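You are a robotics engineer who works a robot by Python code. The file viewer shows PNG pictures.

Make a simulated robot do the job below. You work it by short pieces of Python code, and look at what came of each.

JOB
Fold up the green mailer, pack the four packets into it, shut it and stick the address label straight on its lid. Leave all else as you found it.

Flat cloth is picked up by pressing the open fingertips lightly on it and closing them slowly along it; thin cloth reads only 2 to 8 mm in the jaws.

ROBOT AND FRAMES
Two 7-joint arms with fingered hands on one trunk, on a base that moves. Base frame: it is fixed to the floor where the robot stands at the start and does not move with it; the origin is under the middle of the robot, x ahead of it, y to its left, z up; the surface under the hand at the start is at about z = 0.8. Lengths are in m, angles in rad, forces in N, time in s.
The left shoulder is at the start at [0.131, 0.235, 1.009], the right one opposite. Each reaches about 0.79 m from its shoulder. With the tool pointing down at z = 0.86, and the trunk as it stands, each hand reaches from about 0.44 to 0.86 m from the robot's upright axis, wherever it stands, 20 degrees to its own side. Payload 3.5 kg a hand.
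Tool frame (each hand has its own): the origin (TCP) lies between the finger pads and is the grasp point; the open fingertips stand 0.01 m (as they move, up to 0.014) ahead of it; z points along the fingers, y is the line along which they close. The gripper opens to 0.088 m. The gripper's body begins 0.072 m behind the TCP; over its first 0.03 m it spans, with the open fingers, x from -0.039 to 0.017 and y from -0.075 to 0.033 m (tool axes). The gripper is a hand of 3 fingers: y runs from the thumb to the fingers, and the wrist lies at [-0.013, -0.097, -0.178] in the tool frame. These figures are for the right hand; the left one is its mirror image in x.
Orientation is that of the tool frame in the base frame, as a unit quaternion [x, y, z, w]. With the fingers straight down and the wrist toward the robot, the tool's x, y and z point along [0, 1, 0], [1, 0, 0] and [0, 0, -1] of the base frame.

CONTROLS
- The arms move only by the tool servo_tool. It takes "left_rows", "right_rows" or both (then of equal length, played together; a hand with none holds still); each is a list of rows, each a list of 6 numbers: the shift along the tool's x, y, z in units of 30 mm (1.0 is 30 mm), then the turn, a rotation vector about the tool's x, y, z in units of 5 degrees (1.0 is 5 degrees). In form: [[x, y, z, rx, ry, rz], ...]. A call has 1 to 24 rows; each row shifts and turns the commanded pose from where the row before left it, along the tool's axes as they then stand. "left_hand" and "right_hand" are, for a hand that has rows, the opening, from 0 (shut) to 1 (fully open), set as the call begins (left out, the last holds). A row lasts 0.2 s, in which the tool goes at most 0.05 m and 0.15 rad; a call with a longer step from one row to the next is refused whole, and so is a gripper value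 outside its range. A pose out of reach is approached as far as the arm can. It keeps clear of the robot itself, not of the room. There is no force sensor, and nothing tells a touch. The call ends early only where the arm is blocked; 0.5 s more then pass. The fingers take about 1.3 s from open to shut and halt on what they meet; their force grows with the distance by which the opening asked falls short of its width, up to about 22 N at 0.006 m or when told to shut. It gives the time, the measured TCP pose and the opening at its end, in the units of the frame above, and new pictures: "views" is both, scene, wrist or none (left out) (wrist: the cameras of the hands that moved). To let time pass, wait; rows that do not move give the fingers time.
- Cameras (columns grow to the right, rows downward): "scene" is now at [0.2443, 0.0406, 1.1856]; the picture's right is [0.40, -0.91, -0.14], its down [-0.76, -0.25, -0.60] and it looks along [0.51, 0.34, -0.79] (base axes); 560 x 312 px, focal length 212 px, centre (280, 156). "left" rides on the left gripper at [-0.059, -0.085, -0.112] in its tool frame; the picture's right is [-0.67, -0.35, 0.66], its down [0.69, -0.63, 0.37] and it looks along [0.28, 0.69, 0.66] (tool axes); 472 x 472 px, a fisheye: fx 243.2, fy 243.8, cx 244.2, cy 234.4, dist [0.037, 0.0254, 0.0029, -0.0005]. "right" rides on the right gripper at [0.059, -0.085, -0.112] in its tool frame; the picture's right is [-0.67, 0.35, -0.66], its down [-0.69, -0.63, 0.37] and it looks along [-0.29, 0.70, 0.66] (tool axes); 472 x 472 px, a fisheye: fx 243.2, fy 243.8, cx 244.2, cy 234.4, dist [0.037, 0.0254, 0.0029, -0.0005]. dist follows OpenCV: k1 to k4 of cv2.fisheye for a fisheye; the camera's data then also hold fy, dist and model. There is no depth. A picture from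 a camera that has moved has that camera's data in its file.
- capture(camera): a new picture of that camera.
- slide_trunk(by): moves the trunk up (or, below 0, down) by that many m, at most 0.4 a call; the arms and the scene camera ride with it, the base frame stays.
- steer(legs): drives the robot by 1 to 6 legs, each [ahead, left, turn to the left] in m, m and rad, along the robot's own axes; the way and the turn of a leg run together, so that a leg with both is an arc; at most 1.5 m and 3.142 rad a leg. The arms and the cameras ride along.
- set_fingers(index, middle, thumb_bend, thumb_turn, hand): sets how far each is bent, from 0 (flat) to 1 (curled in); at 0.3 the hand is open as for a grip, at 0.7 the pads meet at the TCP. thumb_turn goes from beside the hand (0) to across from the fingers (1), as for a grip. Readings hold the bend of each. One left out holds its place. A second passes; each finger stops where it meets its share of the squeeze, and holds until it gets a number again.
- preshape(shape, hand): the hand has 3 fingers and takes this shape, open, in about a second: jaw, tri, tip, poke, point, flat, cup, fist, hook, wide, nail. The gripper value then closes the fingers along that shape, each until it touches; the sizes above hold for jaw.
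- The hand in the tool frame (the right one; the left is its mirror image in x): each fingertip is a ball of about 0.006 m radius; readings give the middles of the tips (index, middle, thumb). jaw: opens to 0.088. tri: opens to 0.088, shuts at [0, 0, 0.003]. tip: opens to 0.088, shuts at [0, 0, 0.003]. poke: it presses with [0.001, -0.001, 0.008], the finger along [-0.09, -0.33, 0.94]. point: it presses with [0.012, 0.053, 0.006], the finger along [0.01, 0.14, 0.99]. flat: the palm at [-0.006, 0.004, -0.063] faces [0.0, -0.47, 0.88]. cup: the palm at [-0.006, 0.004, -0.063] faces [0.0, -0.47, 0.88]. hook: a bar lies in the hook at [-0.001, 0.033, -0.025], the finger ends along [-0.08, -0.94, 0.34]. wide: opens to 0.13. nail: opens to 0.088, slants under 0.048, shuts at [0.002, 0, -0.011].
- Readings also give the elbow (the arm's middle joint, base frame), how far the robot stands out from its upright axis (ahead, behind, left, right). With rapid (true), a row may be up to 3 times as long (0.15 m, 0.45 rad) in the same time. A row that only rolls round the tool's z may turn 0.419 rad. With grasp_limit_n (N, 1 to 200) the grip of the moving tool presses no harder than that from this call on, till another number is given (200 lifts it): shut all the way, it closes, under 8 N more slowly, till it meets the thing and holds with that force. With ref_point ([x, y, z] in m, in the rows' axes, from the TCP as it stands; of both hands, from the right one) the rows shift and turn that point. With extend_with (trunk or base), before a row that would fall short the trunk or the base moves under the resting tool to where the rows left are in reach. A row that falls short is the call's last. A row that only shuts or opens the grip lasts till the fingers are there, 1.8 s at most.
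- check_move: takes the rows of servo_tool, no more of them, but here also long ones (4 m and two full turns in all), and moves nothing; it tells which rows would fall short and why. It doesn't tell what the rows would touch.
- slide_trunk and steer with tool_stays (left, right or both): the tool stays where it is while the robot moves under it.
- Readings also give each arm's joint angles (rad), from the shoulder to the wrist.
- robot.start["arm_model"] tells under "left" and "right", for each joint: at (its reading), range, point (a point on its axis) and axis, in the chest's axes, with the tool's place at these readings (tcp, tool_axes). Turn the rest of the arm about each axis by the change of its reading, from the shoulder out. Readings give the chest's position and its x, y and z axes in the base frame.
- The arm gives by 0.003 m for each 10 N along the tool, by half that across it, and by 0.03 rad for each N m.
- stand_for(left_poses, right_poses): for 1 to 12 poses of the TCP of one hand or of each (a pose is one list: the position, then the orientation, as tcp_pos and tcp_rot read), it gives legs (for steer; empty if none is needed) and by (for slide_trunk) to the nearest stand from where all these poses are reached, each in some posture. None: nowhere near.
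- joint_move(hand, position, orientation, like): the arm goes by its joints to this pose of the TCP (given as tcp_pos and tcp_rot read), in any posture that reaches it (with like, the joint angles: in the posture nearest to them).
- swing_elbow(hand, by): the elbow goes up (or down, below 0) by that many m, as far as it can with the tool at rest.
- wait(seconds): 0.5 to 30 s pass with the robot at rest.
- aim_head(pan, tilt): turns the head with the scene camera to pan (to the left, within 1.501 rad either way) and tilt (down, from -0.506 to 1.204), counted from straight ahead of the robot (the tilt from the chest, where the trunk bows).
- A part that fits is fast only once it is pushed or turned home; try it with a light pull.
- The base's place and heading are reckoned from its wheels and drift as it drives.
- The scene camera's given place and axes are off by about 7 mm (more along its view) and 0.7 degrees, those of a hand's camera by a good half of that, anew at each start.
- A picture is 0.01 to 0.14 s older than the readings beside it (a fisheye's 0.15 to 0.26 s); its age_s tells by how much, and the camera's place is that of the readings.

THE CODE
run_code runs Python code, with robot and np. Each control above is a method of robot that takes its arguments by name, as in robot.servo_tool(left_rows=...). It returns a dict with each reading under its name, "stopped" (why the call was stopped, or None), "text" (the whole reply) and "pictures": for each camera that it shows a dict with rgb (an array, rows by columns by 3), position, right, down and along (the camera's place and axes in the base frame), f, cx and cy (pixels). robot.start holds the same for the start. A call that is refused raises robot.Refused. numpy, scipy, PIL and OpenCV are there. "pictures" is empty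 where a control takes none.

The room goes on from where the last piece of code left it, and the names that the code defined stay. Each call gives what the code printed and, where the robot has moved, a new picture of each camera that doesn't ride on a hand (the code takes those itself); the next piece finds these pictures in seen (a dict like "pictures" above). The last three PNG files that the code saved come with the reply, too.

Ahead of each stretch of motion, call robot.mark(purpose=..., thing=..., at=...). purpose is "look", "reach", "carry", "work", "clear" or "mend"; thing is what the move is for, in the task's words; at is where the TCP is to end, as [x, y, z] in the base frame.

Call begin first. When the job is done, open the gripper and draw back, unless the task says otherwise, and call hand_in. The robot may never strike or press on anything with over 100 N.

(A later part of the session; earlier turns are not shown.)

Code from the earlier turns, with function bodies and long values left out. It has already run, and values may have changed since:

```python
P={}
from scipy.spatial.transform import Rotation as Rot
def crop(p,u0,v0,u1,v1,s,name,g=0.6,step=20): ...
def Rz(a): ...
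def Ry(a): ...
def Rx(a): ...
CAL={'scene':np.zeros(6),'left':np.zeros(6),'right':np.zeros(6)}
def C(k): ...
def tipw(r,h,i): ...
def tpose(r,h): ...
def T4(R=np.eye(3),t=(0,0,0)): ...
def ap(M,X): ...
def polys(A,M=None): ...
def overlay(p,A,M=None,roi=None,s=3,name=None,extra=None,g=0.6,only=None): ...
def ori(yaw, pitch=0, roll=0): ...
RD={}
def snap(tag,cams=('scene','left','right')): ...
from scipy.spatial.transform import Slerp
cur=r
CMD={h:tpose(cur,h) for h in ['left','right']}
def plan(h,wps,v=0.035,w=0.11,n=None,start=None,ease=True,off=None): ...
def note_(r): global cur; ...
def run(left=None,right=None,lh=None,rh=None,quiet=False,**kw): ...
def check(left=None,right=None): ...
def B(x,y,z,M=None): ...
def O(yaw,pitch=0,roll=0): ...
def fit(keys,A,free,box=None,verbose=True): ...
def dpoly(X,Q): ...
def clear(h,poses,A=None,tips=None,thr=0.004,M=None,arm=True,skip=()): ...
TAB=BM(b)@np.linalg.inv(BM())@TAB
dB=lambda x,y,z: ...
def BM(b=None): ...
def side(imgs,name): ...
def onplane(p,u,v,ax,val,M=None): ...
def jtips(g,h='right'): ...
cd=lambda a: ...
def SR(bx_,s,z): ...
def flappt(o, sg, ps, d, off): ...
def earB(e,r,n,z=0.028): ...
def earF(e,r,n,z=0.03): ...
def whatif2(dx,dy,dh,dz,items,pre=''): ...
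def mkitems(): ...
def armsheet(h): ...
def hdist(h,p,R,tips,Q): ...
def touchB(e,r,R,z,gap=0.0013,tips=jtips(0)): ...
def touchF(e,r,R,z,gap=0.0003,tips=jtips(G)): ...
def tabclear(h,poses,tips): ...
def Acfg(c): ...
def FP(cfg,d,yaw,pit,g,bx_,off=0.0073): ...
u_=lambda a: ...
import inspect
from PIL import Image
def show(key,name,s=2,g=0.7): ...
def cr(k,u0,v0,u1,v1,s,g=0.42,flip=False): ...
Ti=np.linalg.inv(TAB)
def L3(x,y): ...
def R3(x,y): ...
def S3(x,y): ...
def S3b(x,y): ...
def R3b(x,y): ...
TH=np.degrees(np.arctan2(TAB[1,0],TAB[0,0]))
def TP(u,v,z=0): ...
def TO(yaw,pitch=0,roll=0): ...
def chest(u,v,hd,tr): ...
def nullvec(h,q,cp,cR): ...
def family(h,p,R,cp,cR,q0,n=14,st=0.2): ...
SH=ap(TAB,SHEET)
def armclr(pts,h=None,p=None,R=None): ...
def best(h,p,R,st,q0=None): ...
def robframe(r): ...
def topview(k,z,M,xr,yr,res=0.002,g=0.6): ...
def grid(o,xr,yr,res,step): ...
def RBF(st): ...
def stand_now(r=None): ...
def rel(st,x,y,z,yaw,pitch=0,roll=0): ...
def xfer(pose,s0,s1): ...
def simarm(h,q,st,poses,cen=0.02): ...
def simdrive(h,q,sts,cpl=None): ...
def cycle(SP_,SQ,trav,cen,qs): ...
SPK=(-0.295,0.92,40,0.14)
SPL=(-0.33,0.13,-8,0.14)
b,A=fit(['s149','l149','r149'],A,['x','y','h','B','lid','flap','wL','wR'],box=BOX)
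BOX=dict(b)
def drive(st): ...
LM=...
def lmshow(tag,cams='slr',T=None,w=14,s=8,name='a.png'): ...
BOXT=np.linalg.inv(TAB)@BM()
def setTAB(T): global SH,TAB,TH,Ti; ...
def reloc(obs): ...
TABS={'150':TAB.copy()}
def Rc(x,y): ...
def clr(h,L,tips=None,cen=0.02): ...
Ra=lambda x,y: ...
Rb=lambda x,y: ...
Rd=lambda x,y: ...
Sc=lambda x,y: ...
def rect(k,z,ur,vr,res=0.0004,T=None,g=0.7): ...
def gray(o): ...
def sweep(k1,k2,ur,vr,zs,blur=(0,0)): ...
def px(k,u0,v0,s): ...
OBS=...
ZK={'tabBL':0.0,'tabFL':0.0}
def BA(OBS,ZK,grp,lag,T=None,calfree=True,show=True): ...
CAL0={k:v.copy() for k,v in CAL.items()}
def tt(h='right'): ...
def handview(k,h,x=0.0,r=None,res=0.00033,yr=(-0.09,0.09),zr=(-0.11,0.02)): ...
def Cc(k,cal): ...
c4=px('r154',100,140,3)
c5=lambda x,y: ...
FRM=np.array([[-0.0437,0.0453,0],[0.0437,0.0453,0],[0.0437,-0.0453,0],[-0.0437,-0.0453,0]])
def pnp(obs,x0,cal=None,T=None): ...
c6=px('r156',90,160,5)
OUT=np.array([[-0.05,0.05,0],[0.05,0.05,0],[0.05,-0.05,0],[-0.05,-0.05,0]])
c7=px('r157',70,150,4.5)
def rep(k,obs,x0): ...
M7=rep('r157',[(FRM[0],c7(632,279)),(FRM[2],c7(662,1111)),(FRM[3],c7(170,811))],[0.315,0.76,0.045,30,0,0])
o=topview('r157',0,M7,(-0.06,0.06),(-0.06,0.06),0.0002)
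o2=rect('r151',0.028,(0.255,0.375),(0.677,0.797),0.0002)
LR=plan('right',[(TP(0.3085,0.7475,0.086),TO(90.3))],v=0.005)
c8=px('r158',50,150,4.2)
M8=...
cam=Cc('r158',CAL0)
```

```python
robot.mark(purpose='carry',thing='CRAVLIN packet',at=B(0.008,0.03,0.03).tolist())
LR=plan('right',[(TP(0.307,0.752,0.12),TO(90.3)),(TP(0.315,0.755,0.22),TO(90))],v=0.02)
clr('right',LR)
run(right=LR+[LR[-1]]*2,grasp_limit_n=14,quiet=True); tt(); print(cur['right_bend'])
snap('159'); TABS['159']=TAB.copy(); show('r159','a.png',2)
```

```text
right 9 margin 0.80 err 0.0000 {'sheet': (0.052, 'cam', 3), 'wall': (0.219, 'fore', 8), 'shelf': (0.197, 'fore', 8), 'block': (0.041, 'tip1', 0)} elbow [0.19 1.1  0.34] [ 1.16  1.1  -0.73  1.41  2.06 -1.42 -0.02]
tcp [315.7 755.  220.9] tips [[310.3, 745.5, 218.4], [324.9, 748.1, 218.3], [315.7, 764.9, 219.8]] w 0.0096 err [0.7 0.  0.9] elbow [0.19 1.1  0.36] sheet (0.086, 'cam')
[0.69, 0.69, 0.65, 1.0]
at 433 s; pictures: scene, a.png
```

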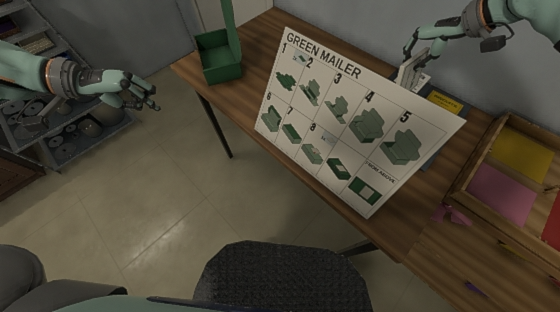

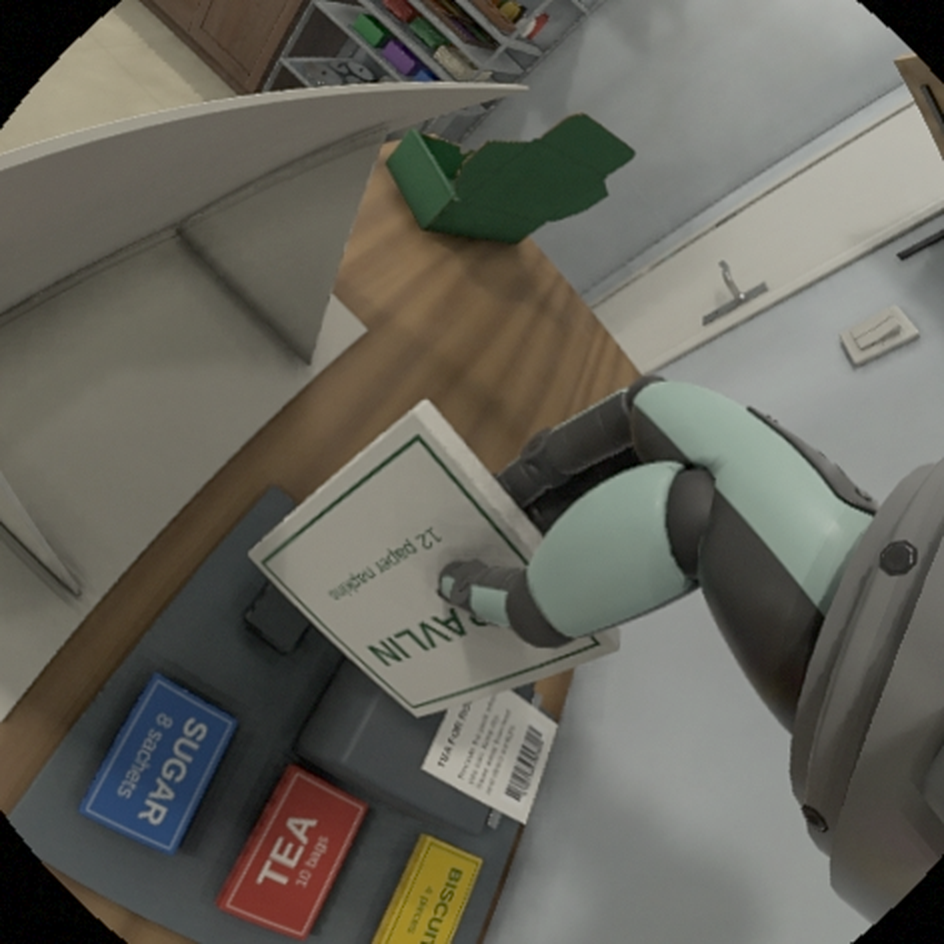

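```python
c9=px('r159',90,180,4.5)
crop(P['r159'],90,180,330,400,4.5,'a.png',g=0.5,step=10)
ur=(0.24,0.56); vr=(0.66,0.95)
Image.fromarray(np.hstack([grid(rect('r159',z,ur,vr,0.0005,g=0.5),ur,(-vr[1],-vr[0]),0.0005,0.02) for z in (0.018,0.028)])).save('b.png')
SN=stand_now(); print(np.round(SN,3))
tp=rel(SN,0.46,-0.2,1.19,50)
LR=plan('right',[(TP(0.31,0.76,0.33),TO(90)),(TP(0.265,0.77,0.385),TO(89)),tp],v=0.035); clr('right',LR); print(ap(Ti,tp[0]))
```

```text
[-0.307  0.919 38.653  0.143]
right 10 margin 0.52 err 0.0000 {'sheet': (0.095, 'cam', 0), 'wall': (0.219, 'fore', 0), 'shelf': (0.08, 'fore', 5), 'block': (0.146, 'tip1', 0)} elbow [0.18 1.14 0.44] [ 1.49  1.37 -0.73  1.88  2.34 -1.62  0.57]
[ 0.17694487 -0.78830916  0.39      ]
at 433 s; pictures: a.png, b.png
```

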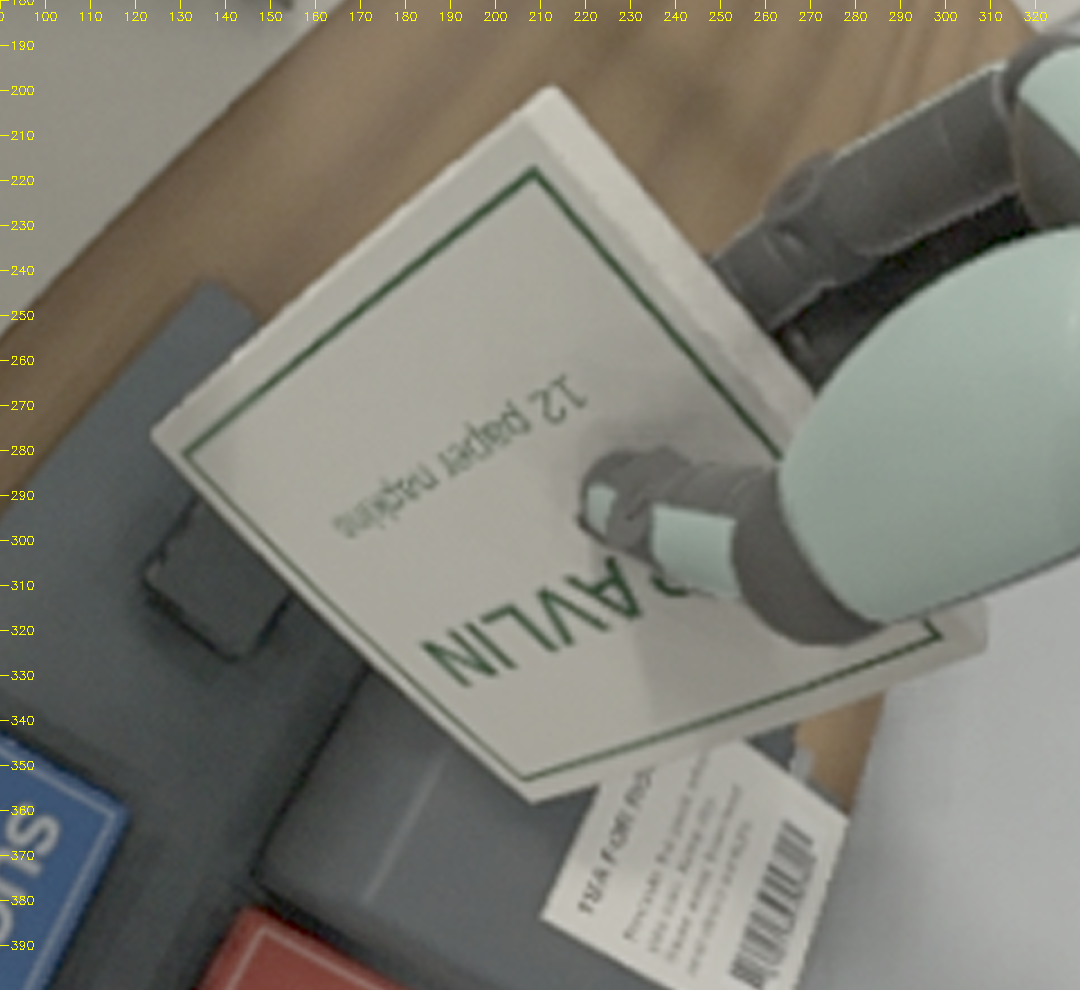

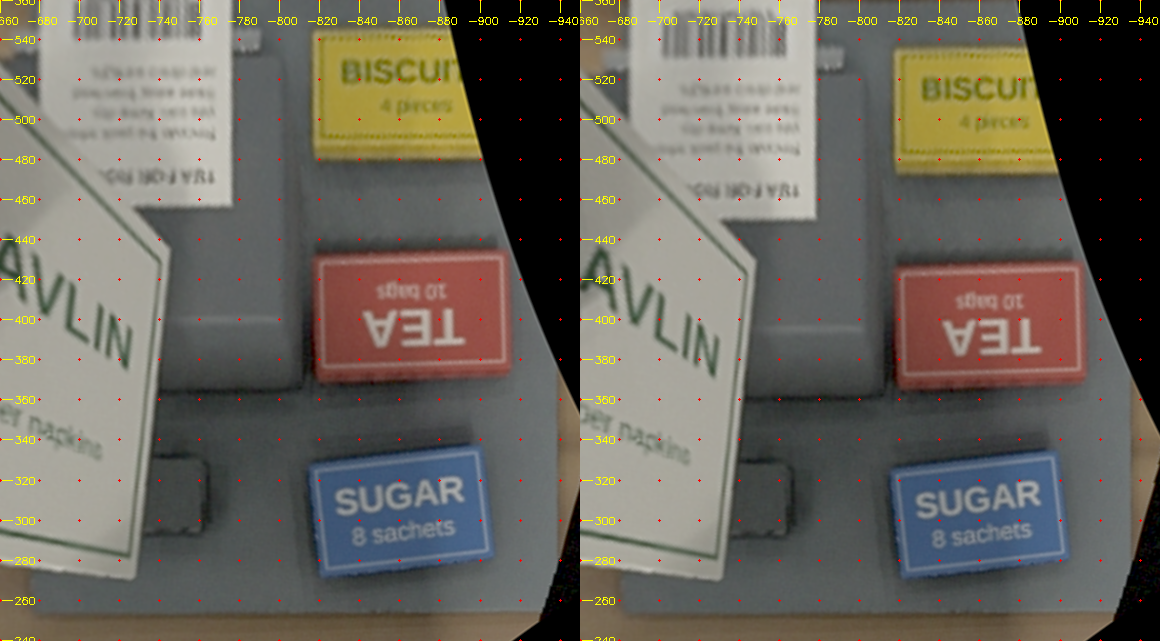

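```python
run(right=LR,quiet=True); tt()
c=simdrive('right',np.array(cur['right_joint angles']),[stand_now(),SPL]); print(c)
if c[0][0]>0.09 and cur['right_gripper_width']>0.005:
    drive(SPL); note_(robot.wait(seconds=0.5)); snap('160'); tt()
    Mb=TAB@BOXT; BOX.update(x=Mb[0,3],y=Mb[1,3],h=np.degrees(np.arctan2(Mb[1,0],Mb[0,0])))
    overlay(C('r160'),A,s=2,name='a.png'); overlay(C('l160'),A,s=2,name='b.png')
```

```text
tcp [176.8 788.7 391.3] tips [[171.6, 779.1, 388.8], [186.1, 781.9, 388.7], [177.0, 797.2, 390.9]] w 0.0096 err [-0.1  0.4  1.3] elbow [0.17 1.15 0.46] sheet (0.119, 'tip0')
((0.139, [-0.31, 0.92, 38.65, 0.14]), [-0.4, 0.527, 15.326, 0.142])
leg [ 0.192  0.789 -0.814] dt 4.9 stand [-0.324  0.13  -8.158  0.143]
tcp [ 99.7 393.9 390.9] tips [[103.2, 383.6, 388.4], [110.9, 397.7, 388.0], [92.4, 400.9, 388.8]] w 0.0081 err [ 0.2  0.2 -0.2] elbow [-0.17  0.64  0.46] sheet (0.154, 'tip1')
at 441 s; pictures: scene, a.png, b.png
```

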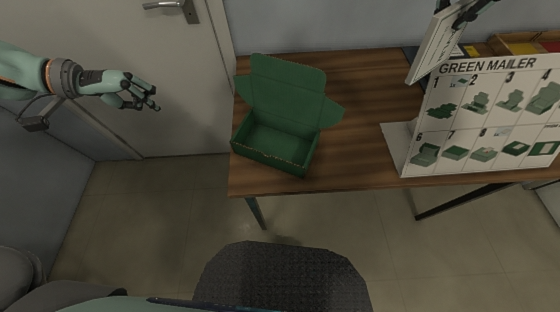

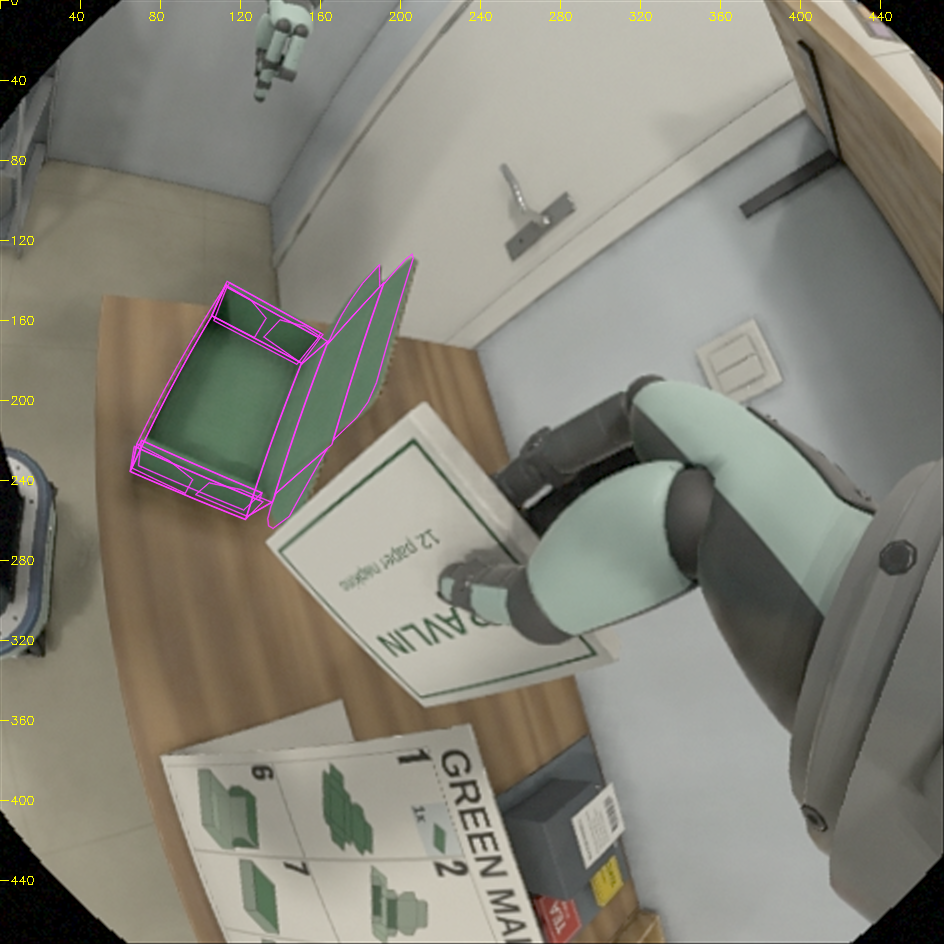

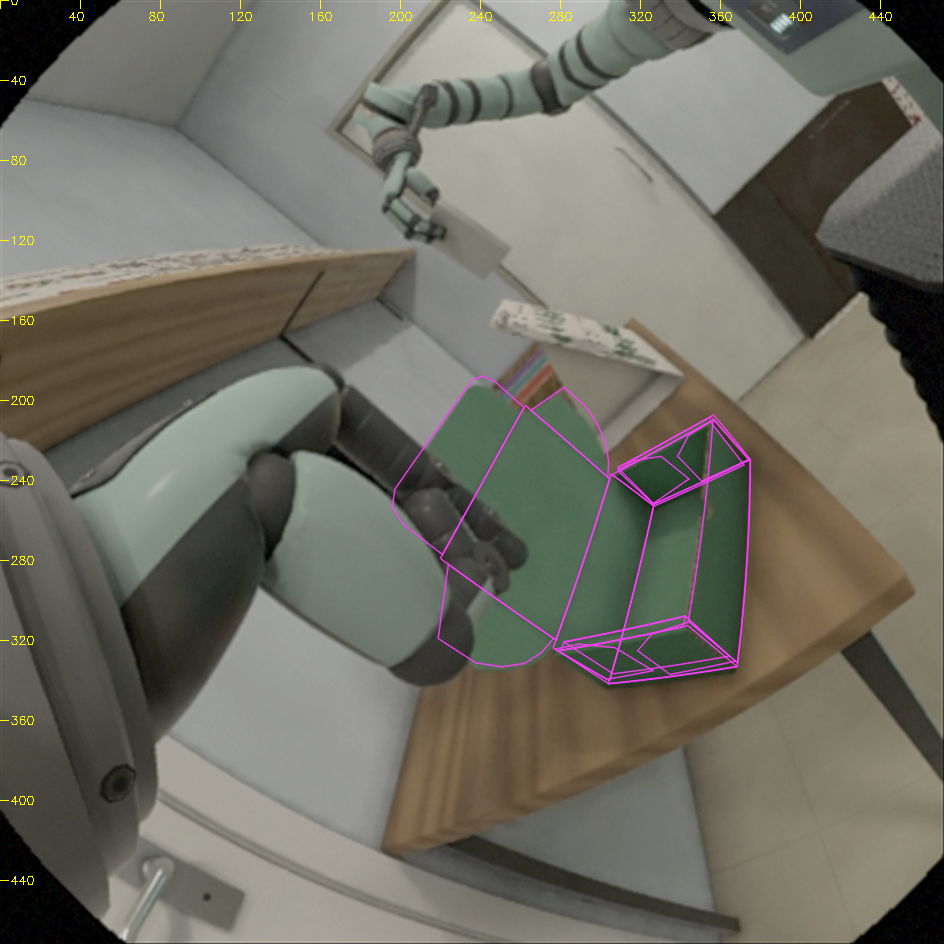

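```python
CAL1={k:v.copy() for k,v in CAL.items()}
for k in CAL: CAL[k]=CAL0[k].copy()
A.update(B=85,lid=2,flap=3,wL=1,wR=3)
b,_=fit(['s160','l160','r160'],A,['x','y','h'],box=BOX); BOX.update(x=b['x'],y=b['y'],h=b['h'])
setTAB(BM()@np.linalg.inv(BOXT)); TABS['160']=TAB.copy()
crop(P['r160'],120,190,320,365,6,'a.png',g=0.7,step=10); lmshow('160',name='b.png')
```

```text
{'x': 0.3477, 'y': 0.4314, 'h': -14.6} sens [3.04 2.48 5.26]
at 441 s; pictures: a.png, b.png
```

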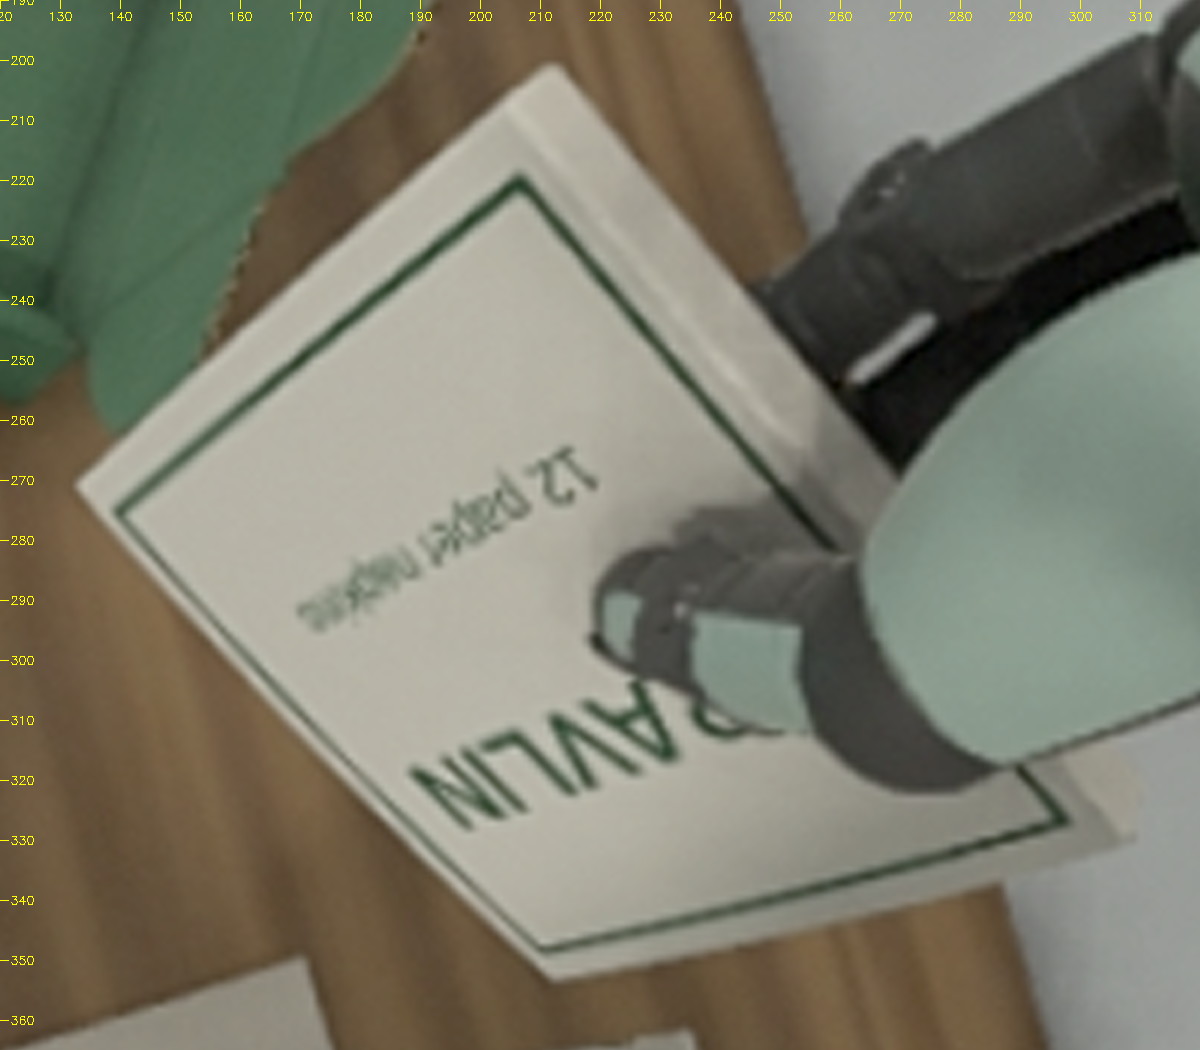

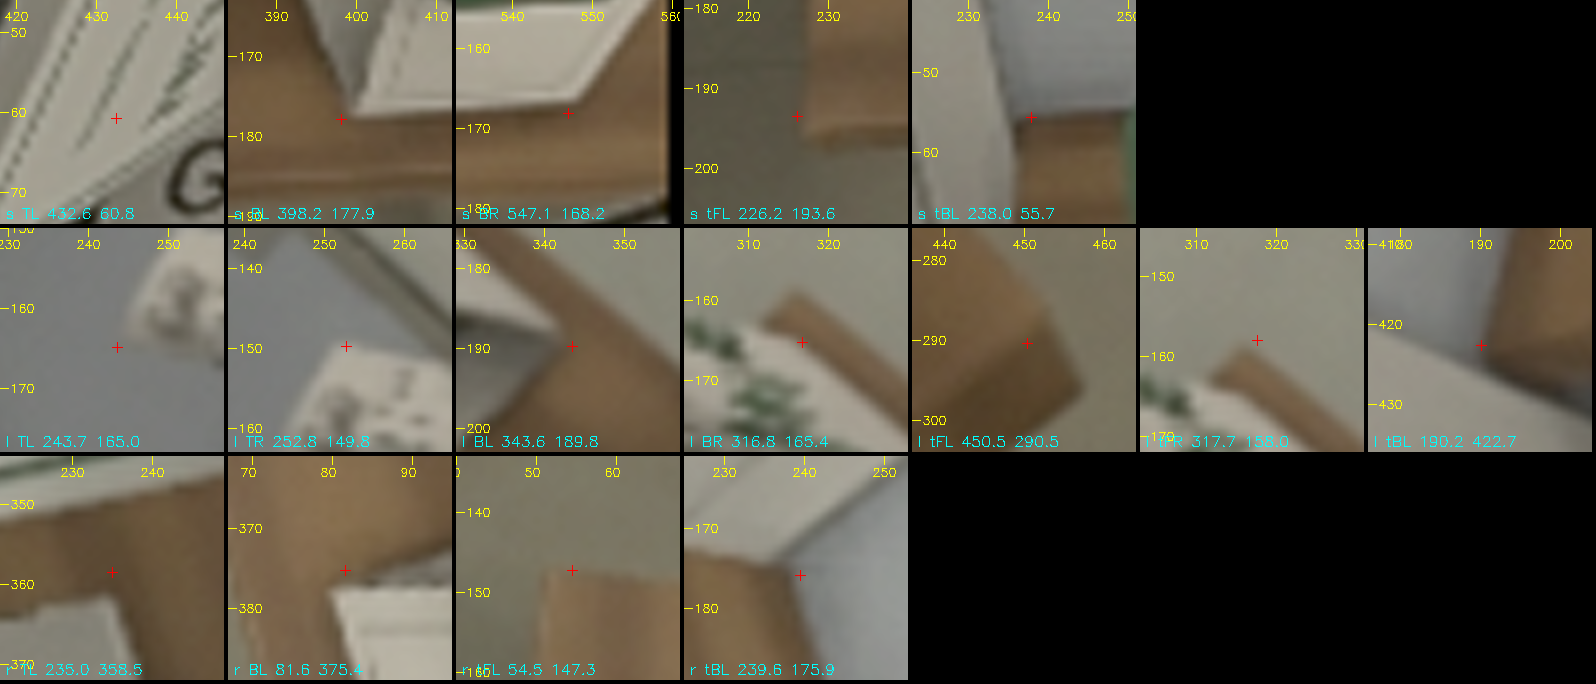

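```python
d0=px('r160',120,190,6)
OBS2=dict(OBS)
OBS2['shTL']=OBS['shTL']+[('l160',244.3,163),('r160',235.3,361.2),('r159',264.5,44)]
OBS2['shTR']=OBS['shTR']+[('l160',250.7,149.3)]
OBS2['shBL']=OBS['shBL']+[('s160',399.7,177.3),('l160',342,188.3),('r160',79.7,377.8)]
OBS2['shBR']=[('s160',548.3,166.5),('s150',367,219.3),('l150',386.7,172.8),('s3',385,223.6),('r3',156,408)]
OBS2['tabFL']=OBS['tabFL']+[('s160',227.3,195.5),('l160',453,286),('r160',51.5,147.3)]
OBS2['tabBL']=[o for o in OBS['tabBL'] if o[0]!='l3']+[('s160',235.8,55.7),('l160',190.2,423.3),('r160',237.5,174.8)]
OBS2['plate']=OBS['plate']+[d0(305,955),('r159',184,165.3)]
OBS2['sFL']=OBS['sFL']+[('r154',104.5,381),c6(40,1096)]
OBS2['sBL']=OBS['sBL']+[('r154',208.5,423.5),c6(488,1287)]
OBS2['matFL']=OBS['matFL']+[c4(346,82),c6(553,115),c9(207,277)]
OBS2['lFR']=OBS['lFR']+[c9(539,917)]; OBS2['lBL']=OBS['lBL']+[c9(849,818)]
src=inspect.getsource(BA).replace("np.tile([.002]*3+[.004]*3,2)","np.tile([.0008]*3+[.006]*3,2)"); exec(src)
PT,dcal=BA(OBS2,ZK,{'r3':'old','l3':'old','s3':'old','s160':'160','l160':'160','r160':'160'},{'r151':[.002,.002,.01],'r150':[.003,.003,.001],'r159':[.001,.001,.003]},T=TABS['150'])
```

```text
cFL [272.1 693.2  30.8] sz 1.1 [0.5 0.1 0.2 0.8 0.4]
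   cBL [359.1 692.5  30.4] sz 1.2 [0.2 0.2 0.2 0.8 0.2]
   cBR [360.4 783.5  29. ] sz 2.0 [0.5 0.5 0.8 0.8]
   cFR [272.5 783.5  29.5] sz 1.4 [0.8 0.  0.1 0.2 0.2]
   sFL [277.  824.8  28.5] sz 2.5 [0.5 0.3 1.1 1.3 0.2 0.7]
   sBL [326.2 819.3  27.5] sz 1.4 [1.  0.1 1.1 0.2 0.1 0.9]
   sBR [334.6 896.9  29.1] sz 3.1 [0.1 0.2 0.8]
   tFL [374.9 822.9  31.3] sz 2.0 [1.2 0.2 0. ]
   tBL [424.8 821.8  31.9] sz 1.9 [0.7 0.3 0.1]
   bBL [540.  817.3  30.5] sz 4.9 [0.1 0.1 0.7]
   bBR [541.1 918.2  30.3] sz 2.3 [0.6 0.4 0.2 0.1]
   lFR [416.5 789.   86.4] sz 1.1 [0.1 0.5 0.1 0.3 0.6 0.3 0.3 0.3]
   lBR [516.7 788.   82.3] sz 1.1 [0.5 0.2 0.3 0.3 0.8 0.7 1.1]
   lBL [515.2 711.1  82.6] sz 1.3 [0.1 0.5 0.3 0.3 0.2 0.3 0.4]
   lFL [418.6 711.2  83.5] sz 1.6 [0.2 0.3 0.5 0.4 0.5]
 matFL [255.5 669.5   7.3] sz 1.2 [0.1 0.4 0.2 0.4 2.6 1.2]
 plate [215.3 477.2   3.4] sz 1.0 [0.1 0.1 0.7 0.2 0.2]
 tabBL [590.1  -2.9   2.2] sz 1.3 [0.2 1.5 1.2 0.7 1.  0.2 0.5]
  shTR [181.4 898.  268.6] sz 1.4 [0.7 0.6 0.2 0.6 0.5]
  shTL [173.8 477.6 266.7] sz 1.0 [0.1 0.9 0.5 0.1 1.2 0.3 0.5]
  shBL [ 21.8 481.2   6.1] sz 1.3 [0.3 0.5 0.1 0.6 0.8 0.3]
 tabFL [ 0.5 -1.3 -0.4] sz 0.8 [0.1 0.4 0.2 0.1 0.2]
  shBR [ 31.  902.7   6.9] sz 1.6 [0.5 0.1 0.4 0.5 0.4]
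cal [[0.9, -3.0, -1.1, -4.2, -1.4, -0.9], [-0.6, -0.1, 0.5, -2.3, 1.2, -1.1], [-0.8, 0.0, 0.8, 2.8, 4.5, -7.5]]
grp ['160', 'old'] [ 0.0064  0.0047 -0.6718 -0.0009  0.0035  0.3956] lag ['r151', 'r150', 'r159'] [ 0.0013  0.0006  0.0062  0.0021 -0.0006  0.0009  0.     -0.0001  0.0027]
at 441 s; pictures: none, as the robot has not moved
```

```python
for i,c in enumerate(['scene','left','right']): CAL[c]=CAL0[c]+dcal[i]
CAL2={k:v.copy() for k,v in CAL.items()}
setTAB(TAB@np.linalg.inv(T4(Rz(-0.6718),(0.0064,0.0047,0)))); TABS['160']=TAB.copy()
LM.update(TL=PT['shTL'],TR=PT['shTR'],BL=PT['shBL'],BR=PT['shBR'],tFL=PT['tabFL'],tBL=PT['tabBL']); SHEET=np.array([PT[k] for k in ['shBL','shBR','shTR','shTL']]); setTAB(TAB)
for ks in (['s160'],['l160'],['r160']): fit(ks,A,['x','y','h'],box=BOX)
b,A_=fit(['s160','l160','r160'],A,['x','y','h','B','lid'],box=BOX); BOX.update(x=b['x'],y=b['y'],h=b['h']); A=A_; BOXT=Ti@BM(); print(BOXT[:3,3],BOX['h']-TH)
p,R=tpose(cur,'right'); Mt=T4(R,p)
Mp=pnp([(FRM[0],d0(520,177)),(FRM[1],d0(1066,822)),(FRM[2],d0(543,951)),(FRM[3],d0(116,513))],[0,0,0,80,0,0],T=T4(R@np.linalg.inv(ori(90)),p))
PK=np.linalg.inv(Mt)@Mp; print(PK.round(4)); print('tips in packet',[(ap(np.linalg.inv(Mp),tipw(cur,'right',i))*1000).round(1).tolist() for i in range(3)])
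print('corners in tool',(ap(PK,OUT)*1000).round(1))
```

```text
{'x': 0.3501, 'y': 0.4329, 'h': -14.6} sens [1.25 1.18 2.22]
{'x': 0.348, 'y': 0.43, 'h': -13.6} sens [1.81 1.72 3.09]
{'x': 0.3486, 'y': 0.4323, 'h': -14.6} sens [2.31 1.56 3.66]
{'x': 0.3486, 'y': 0.4313, 'h': -14.4, 'B': 85.2, 'lid': 1.9} sens [3.3  2.45 5.06 7.31 5.38]
[ 0.14632254 -0.14095317  0.002     ] -25.858149890535596
[  3.1   7.6 -28.3  82.   -1.5  -8.4] res [-0.   0.2  0.  -0.1  0.1  0.2 -0.1 -0.3]
[[-0.989   0.0047  0.1479 -0.0031]
 [-0.1458  0.1413 -0.9792 -0.0076]
 [-0.0255 -0.99   -0.1391  0.0283]
 [ 0.      0.      0.      1.    ]]
tips in packet [[-10.3, 28.0, -11.9], [5.8, 27.0, -10.7], [-1.8, 25.6, 6.5]]
corners in tool [[ 46.6   6.7 -19.9]
 [-52.3  -7.9 -22.5]
 [-52.8 -22.   76.5]
 [ 46.1  -7.4  79.1]]
at 441 s; pictures: none, as the robot has not moved
```

```python
TH_=0.0085
def packpose(theta,bxc,piv,z0=0.0007):
    Rp=Rz(BOX['h'])@Rx(theta); pv=B(bxc,piv,z0)
    return T4(Rp,pv-Rp@np.array([0,-0.05,-TH_]))
def toolfor(Mp):
    M=Mp@np.linalg.inv(PK); return M[:3,3],M[:3,:3]
PIV=-0.086; BXC=0.005
td=toolfor(packpose(62,BXC,PIV)); Mi=np.linalg.inv(BM())
print(ap(Mi,td[0]).round(4),(Mi[:3,:3]@td[1]).round(2))
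hov=(td[0]+dB(-0.008,0.01,0.095),td[1])
LA=plan('right',[(td[0]+dB(-0.06,-0.03,0.22),td[1]),hov],v=0.04)
LB=plan('right',[(td[0]+dB(-0.003,0.004,0.03),td[1]),td],start=hov,v=0.018)
clr('right',LA); clear('right',LA+LB,A)
def objclear(L,PK,pts,A):
    best=(9,)
    for i,(p,R) in enumerate(L):
        X=ap(T4(R,p)@PK,pts)
        for n,Q in list(polys(A,BM()).items())+[('sheet',SH)]:
            if n=='base': continue
            d=dpoly(X,Q).min()
            if d<best[0]: best=(round(float(d),4),n,i)
    return best
g=np.linspace(-0.05,0.05,6); PPT=np.array([(a,b_,z) for a in g for b_ in g for z in (0,-TH_)])
print(objclear(LA,PK,PPT,A),objclear(LB,PK,PPT,A)); check(right=LA+LB)
print(jtips(0.41,'right'))
```

```text
[ 0.0015 -0.0536  0.0731] [[-0.99 -0.15 -0.03]
 [-0.13  0.93 -0.34]
 [ 0.07 -0.33 -0.94]]
right 11 margin 0.50 err 0.0000 {'sheet': (0.116, 'elbow', 10), 'wall': (0.41, 'fore', 10), 'shelf': (0.301, 'fore', 6), 'block': (0.453, 'elbow', 10)} elbow [-0.01  0.46  0.35] [ 1.51  0.56 -1.16  1.56  2.06 -1.62  0.37]
right n 18 joint margin 0.50 ikerr 0.0000 {'flap/wr': (np.float64(1.0), 17), 'flap/fore': (np.float64(1.2), 17)}
(0.0246, 'lid', 10) (0.0095, 'B', 6)
right every row is in reach
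right fingertips at the last pose, as now bent (base frame): [[0.333, 0.388, 0.87], [0.348, 0.383, 0.869], [0.336, 0.37, 0.876]]
[[0.005, 0.023629999999999998, 0.003], [-0.009, 0.02404, 0.003], [0, -0.024629999999999996, 0.002]]
at 441 s; pictures: scene
```

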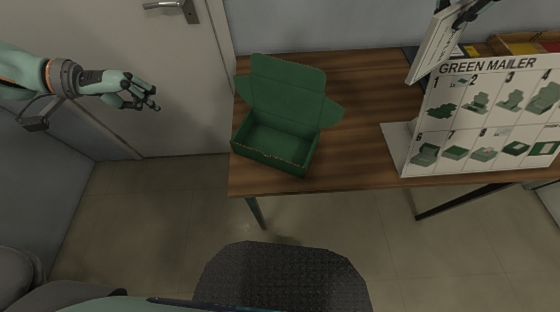

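```python
BXC=0.002
Mp=packpose(62,BXC,PIV); pv=B(BXC,PIV,0.0007)
Radj=Rz(BOX['h'])@Rz(-3)@Ry(-3)@Rz(-BOX['h'])
Mp=T4(np.eye(3),pv+[0,0,0.002])@T4(Radj,(0,0,0))@T4(np.eye(3),-pv)@Mp
td=toolfor(Mp); print((ap(Mi@Mp,np.array([[-.05,-.05,-TH_],[.05,-.05,-TH_]]))*1000).round(1))
hov=(td[0]+dB(-0.005,0.01,0.095),td[1])
LA=plan('right',[(td[0]+dB(-0.06,-0.03,0.22),td[1]),hov],v=0.04)
LB=plan('right',[(td[0]+dB(-0.001,0.004,0.03),td[1]),(td[0]+[0,0,-0.002],td[1])],start=hov,v=0.018)
clear('right',LA+LB,A,thr=0.025); print(objclear(LA,PK,PPT,A),objclear(LB,PK,PPT,A))
ft=np.mean(cur['right_fingertips'][:2],0); print('fingertip at touchdown',(ap(Mi,td[0]+td[1]@ft)*1000).round(1))
T36=[[0.005,0.0237,0.003],[-0.009,0.024,0.003],[0,-0.0245,0.002]]; f36=np.mean(T36[:2],0)
FP_=[(0.066,0.060),(0.083,0.041),(0.094,0.021),(0.101,0.010),(0.120,0.010)]
LC=plan('right',[(B(BXC+l*0.05,PIV+l,z),td[1]) for l,z in FP_],start=LB[-1],off=f36,v=0.011)
clear('right',LC,A,tips=T36,thr=0.02); print(len(LC))
for p,R in LC: print([(ap(Mi,p+R@np.array(t))*1000).round().tolist() for t in T36])
```

```text
[[-47.9 -83.4   0.1]
 [ 51.9 -88.6   5.3]]
right n 18 joint margin 0.51 ikerr 0.0000 {'flap/wr': (np.float64(16.7), 17), 'flap/fore': (np.float64(17.2), 17)}
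(0.0249, 'lid', 10) (0.007, 'iR', 6)
fingertip at touchdown [ -1.7 -46.9  69.6]
right n 11 joint margin 0.64 ikerr 0.0000 {'flap/fore': (np.float64(1.3), 10), 'flap/wr': (np.float64(4.3), 10), 'lid/wr': (np.float64(5.5), 10), 'flap/wrist': (np.float64(12.0), 10), 'lid/wrist': (np.float64(14.3), 10), 'table/tip0': (np.float64(6.0), 8), 'table/tip1': (np.float64(5.6), 8), 'base/tip0': (np.float64(4.0), 8), 'base/tip1': (np.float64(3.6), 8), 'lid/fore': (np.float64(10.4), 10)}
11
[[-7.0, -29.0, 62.0], [7.0, -28.0, 61.0], [2.0, -73.0, 79.0]]
[[-2.0, -23.0, 61.0], [12.0, -21.0, 60.0], [6.0, -67.0, 78.0]]
[[-1.0, -15.0, 57.0], [13.0, -14.0, 56.0], [8.0, -60.0, 74.0]]
[[-1.0, -8.0, 48.0], [13.0, -7.0, 48.0], [8.0, -53.0, 66.0]]
[[-1.0, -2.0, 39.0], [13.0, -1.0, 39.0], [8.0, -47.0, 57.0]]
[[-1.0, 2.0, 31.0], [13.0, 4.0, 30.0], [8.0, -42.0, 48.0]]
[[-0.0, 7.0, 22.0], [14.0, 8.0, 21.0], [9.0, -37.0, 39.0]]
[[-0.0, 12.0, 11.0], [14.0, 14.0, 11.0], [9.0, -32.0, 29.0]]
[[0.0, 20.0, 10.0], [14.0, 21.0, 10.0], [9.0, -25.0, 28.0]]
[[1.0, 28.0, 10.0], [15.0, 30.0, 10.0], [10.0, -16.0, 28.0]]
[[1.0, 33.0, 10.0], [15.0, 35.0, 10.0], [10.0, -11.0, 28.0]]
at 441 s; pictures: none, as the robot has not moved
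```

```python
Rend=Rz(BOX['h'])@Rz(-3)@Ry(-4)@Rz(-BOX['h'])@td[1]
Rmid=Slerp([0,1],Rot.from_matrix([td[1],Rend]))
def laypath(start):
    FP_=[(0.066,0.060,0.1),(0.083,0.041,0.4),(0.094,0.021,0.8),(0.101,0.0095,1),(0.118,0.0095,1)]
    return plan('right',[(B(0.0,PIV+l,z),Rmid([f]).as_matrix()[0]) for l,z,f in FP_],start=start,off=f36,v=0.011)
clear('right',laypath(LB[-1]),A,tips=T36,thr=0.02)
run(right=LA+[LA[-1]]*2); snap('161'); TABS['161']=TAB.copy()
p,R=tpose(cur,'right'); X=ap(T4(R,p)@PK,OUT)
overlay(C('r161'),A,s=2,name='a.png',extra=X); overlay(C('s161'),A,roi=(210,20,400,200),s=5,name='b.png',extra=X)
b,_=fit(['s161','l161','r161'],A,['x','y','h'],box=BOX)
```

```text
right n 10 joint margin 0.67 ikerr 0.0000 {'flap/fore': (np.float64(14.8), 1), 'flap/wr': (np.float64(14.9), 1), 'base/tip0': (np.float64(3.0), 7), 'base/tip1': (np.float64(3.6), 7), 'table/tip0': (np.float64(5.0), 7), 'table/tip1': (np.float64(5.6), 7)}
right tcp(box) [ -7.3 -41.7 170.3] err mm [1.2 1.6 0.5] deg [-0.   0.1 -0. ] w 0.008 bend [0.69, 0.7, 0.66, 1.0] 
   tips(box) [[-13.5, -34.0, 164.8], [2.5, -36.5, 165.3], [-6.2, -51.8, 171.8]]
{'x': 0.3499, 'y': 0.4334, 'h': -14.5} sens [4.65 5.06 8.97]
at 444 s; pictures: scene, a.png, b.png
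```

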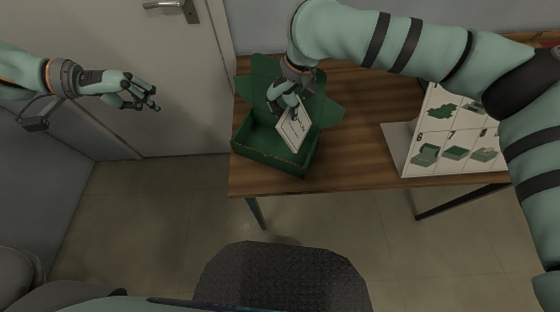

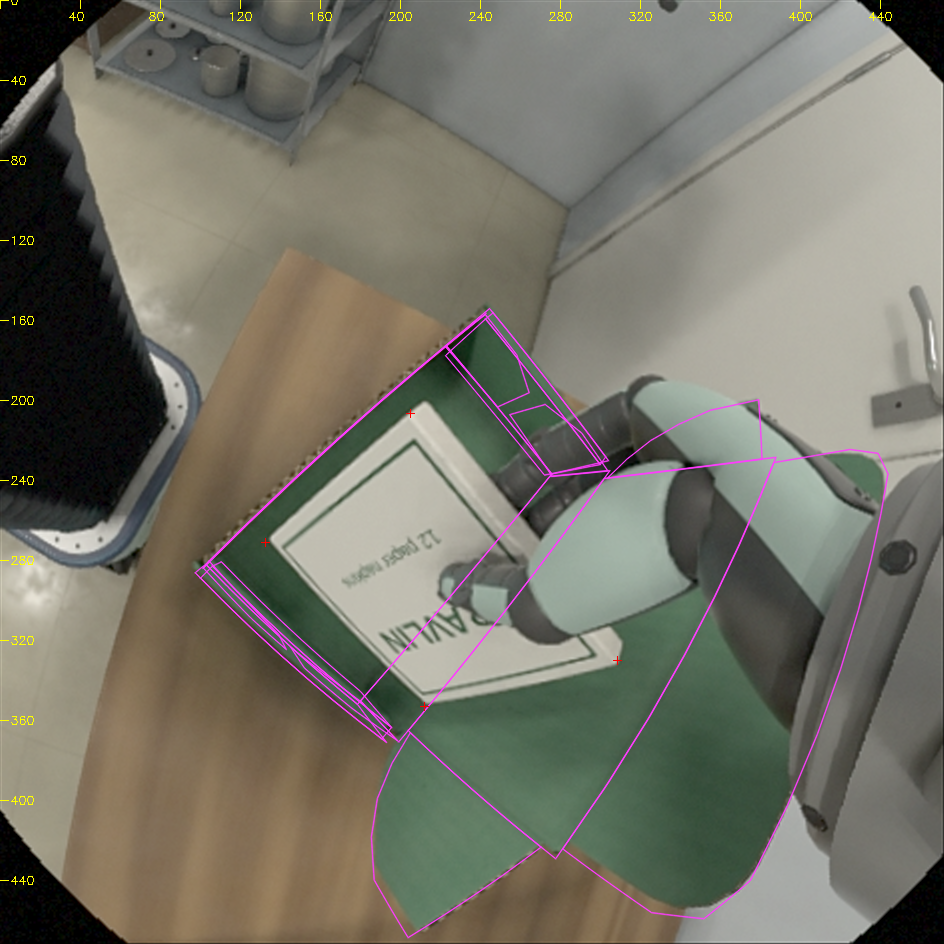

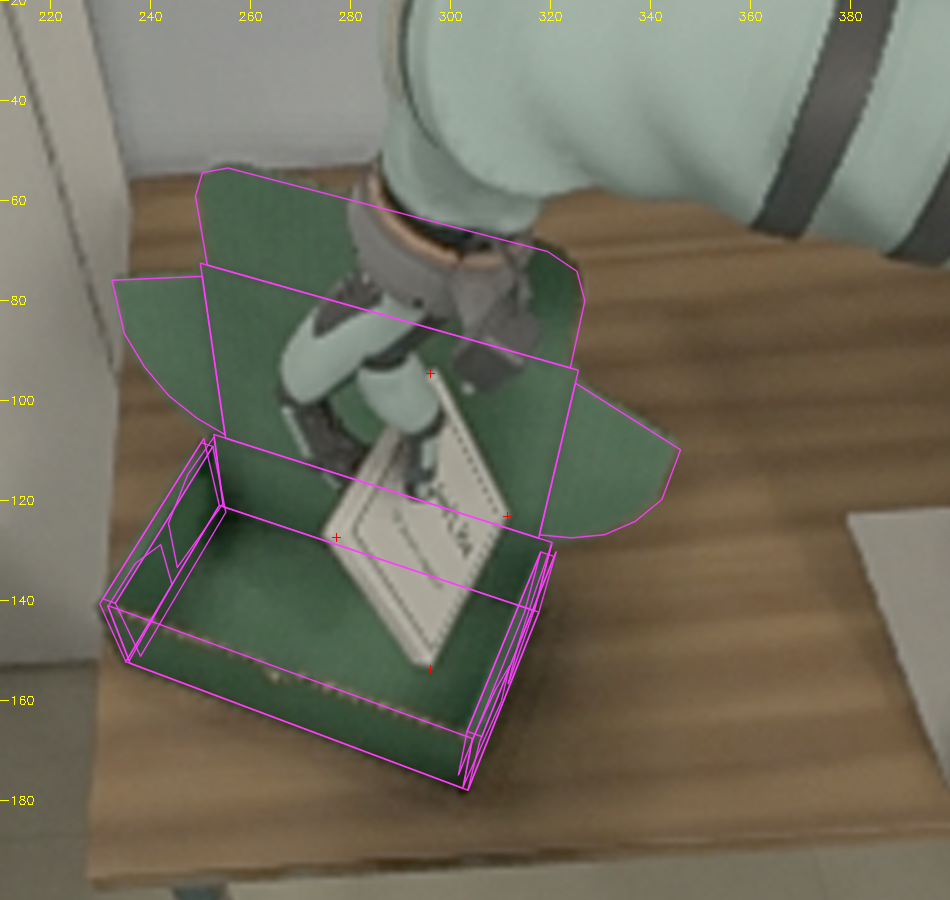

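```python
run(right=LB,quiet=True)
LC=laypath(CMD['right'])
run(right=LC+[LC[-1]],rh=0.277)
snap('162'); TABS['162']=TAB.copy(); show('r162','a.png',2); crop(P['s162'],210,70,370,190,6,'b.png');
```

```text
right tcp(box) [-1.1 12.6 20.7] err mm [0.9 2.  0.2] deg [-0.2  0.3  0. ] w 0.0354 bend [0.54, 0.54, 0.54, 1.0] 
   tips(box) [[-6.1, 33.8, 8.2], [7.4, 33.7, 9.3], [-0.6, -10.7, 27.8]]
at 448 s; pictures: scene, a.png, b.png
```

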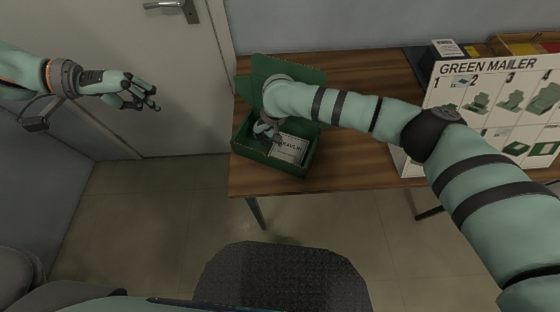

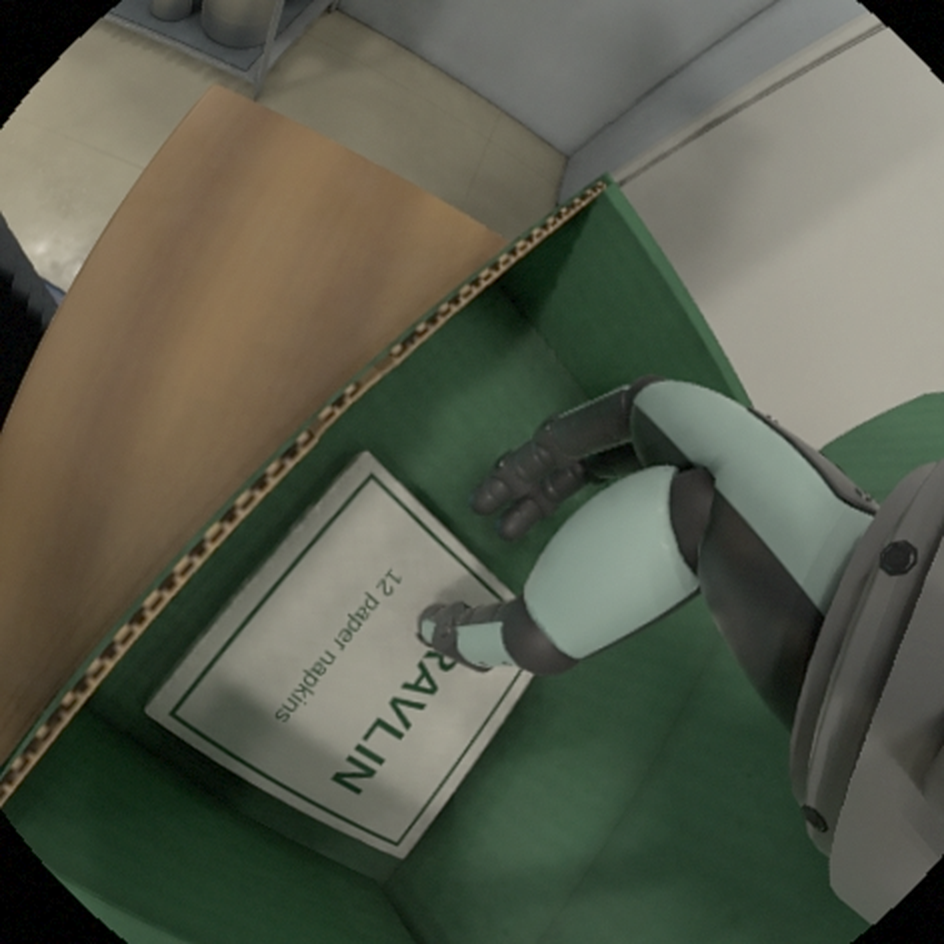

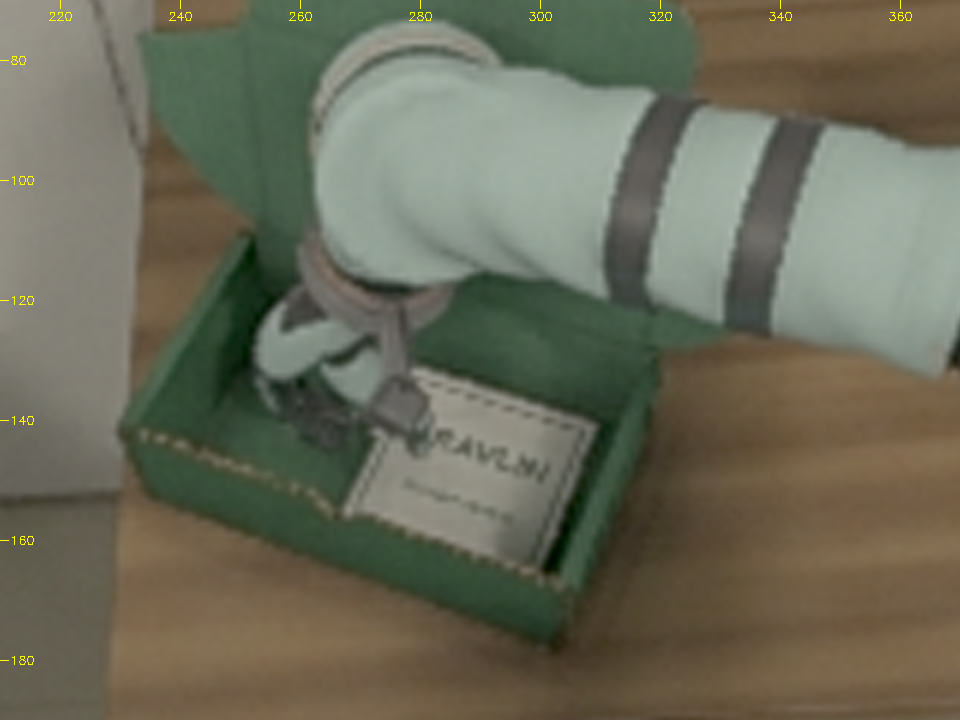

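```python
Mc=pnp([(FRM[0],('r162',186,237.5)),(FRM[2],('r162',199.5,422.5)),(FRM[3],('r162',86,357))],[0,0.035,0.009,0,0,0],T=BM())
SN=stand_now(); p0,R0_=CMD['right']
tp=rel(SN,0.46,-0.2,1.14,-20)
LR=plan('right',[(p0+dB(-0.008,-0.005,0.09),R0_),(B(-0.06,-0.06,0.24),O(60,-5)),tp],v=0.04,w=0.13)
clear('right',LR,A,thr=0.02); clr('right',LR)
robot.mark(purpose='reach',thing='TEA packet',at=TP(0.397,0.867,0.022).tolist())
run(right=LR,rh=0.6,quiet=True); tt(); print(cur['right_joint angles'])
c=simdrive('right',np.array(cur['right_joint angles']),[stand_now(),SPK]); print(c)
if c[0][0]>0.08:
    drive(SPK); note_(robot.preshape(shape='jaw',hand='right')); snap('163'); tt(); lmshow('163'); show('r163','b.png',2)
```

```text
[ 2.2 32.9 10.5 -2.1  0.8  0.8] res [ 0.  0.  0. -0. -0. -0.]
right n 17 joint margin 0.25 ikerr 0.0000 {'base/tip0': (np.float64(19.2), 0)}
right 17 margin 0.25 err 0.0000 {'sheet': (0.106, 'tip1', 16), 'wall': (0.402, 'wr', 0), 'shelf': (0.339, 'palm', 16), 'block': (0.445, 'tip1', 16)} elbow [-0.15  0.59  0.52] [ 2.06  1.33 -1.5   2.15  1.99 -1.83  2.18]
tcp [101.5 392.9 340.5] tips [[142.4, 410.2, 336.7], [137.0, 422.6, 337.1], [60.7, 371.6, 338.2]] w 0.0779 err [1.2 0.8 0.5] elbow [-0.15  0.6   0.51] sheet (0.09, 'tip1')
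[1.957, 1.325, -1.377, 2.154, 2.005, -1.906, 2.21]
((0.076, [-0.36, 0.77, 30.22, 0.14]), [-0.395, 0.525, 15.562, 0.142])
at 451 s; pictures: scene
```

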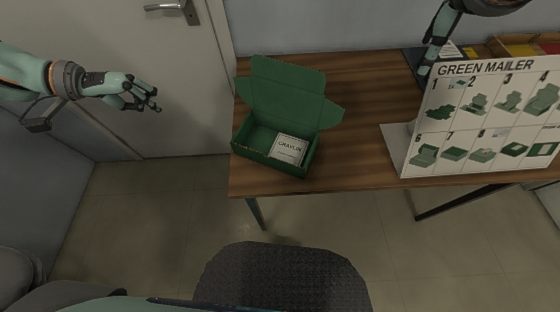

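```python
drive(SPK); note_(robot.preshape(shape='jaw',hand='right')); snap('163'); tt(); lmshow('163'); show('r163','b.png',2)
```

```text
leg [-0.192 -0.799  0.853] dt 4.9 stand [-0.294  0.928 38.165  0.146]
tcp [189.8 789.  341.1] tips [[235.2, 769.3, 337.8], [239.6, 782.6, 337.7], [141.7, 804.9, 340.7]] w 0.0869 err [-1.2 -1.2  0.7] elbow [0.17 1.11 0.51] sheet (0.075, 'tip2')
at 457 s; pictures: scene, a.png, b.png
```

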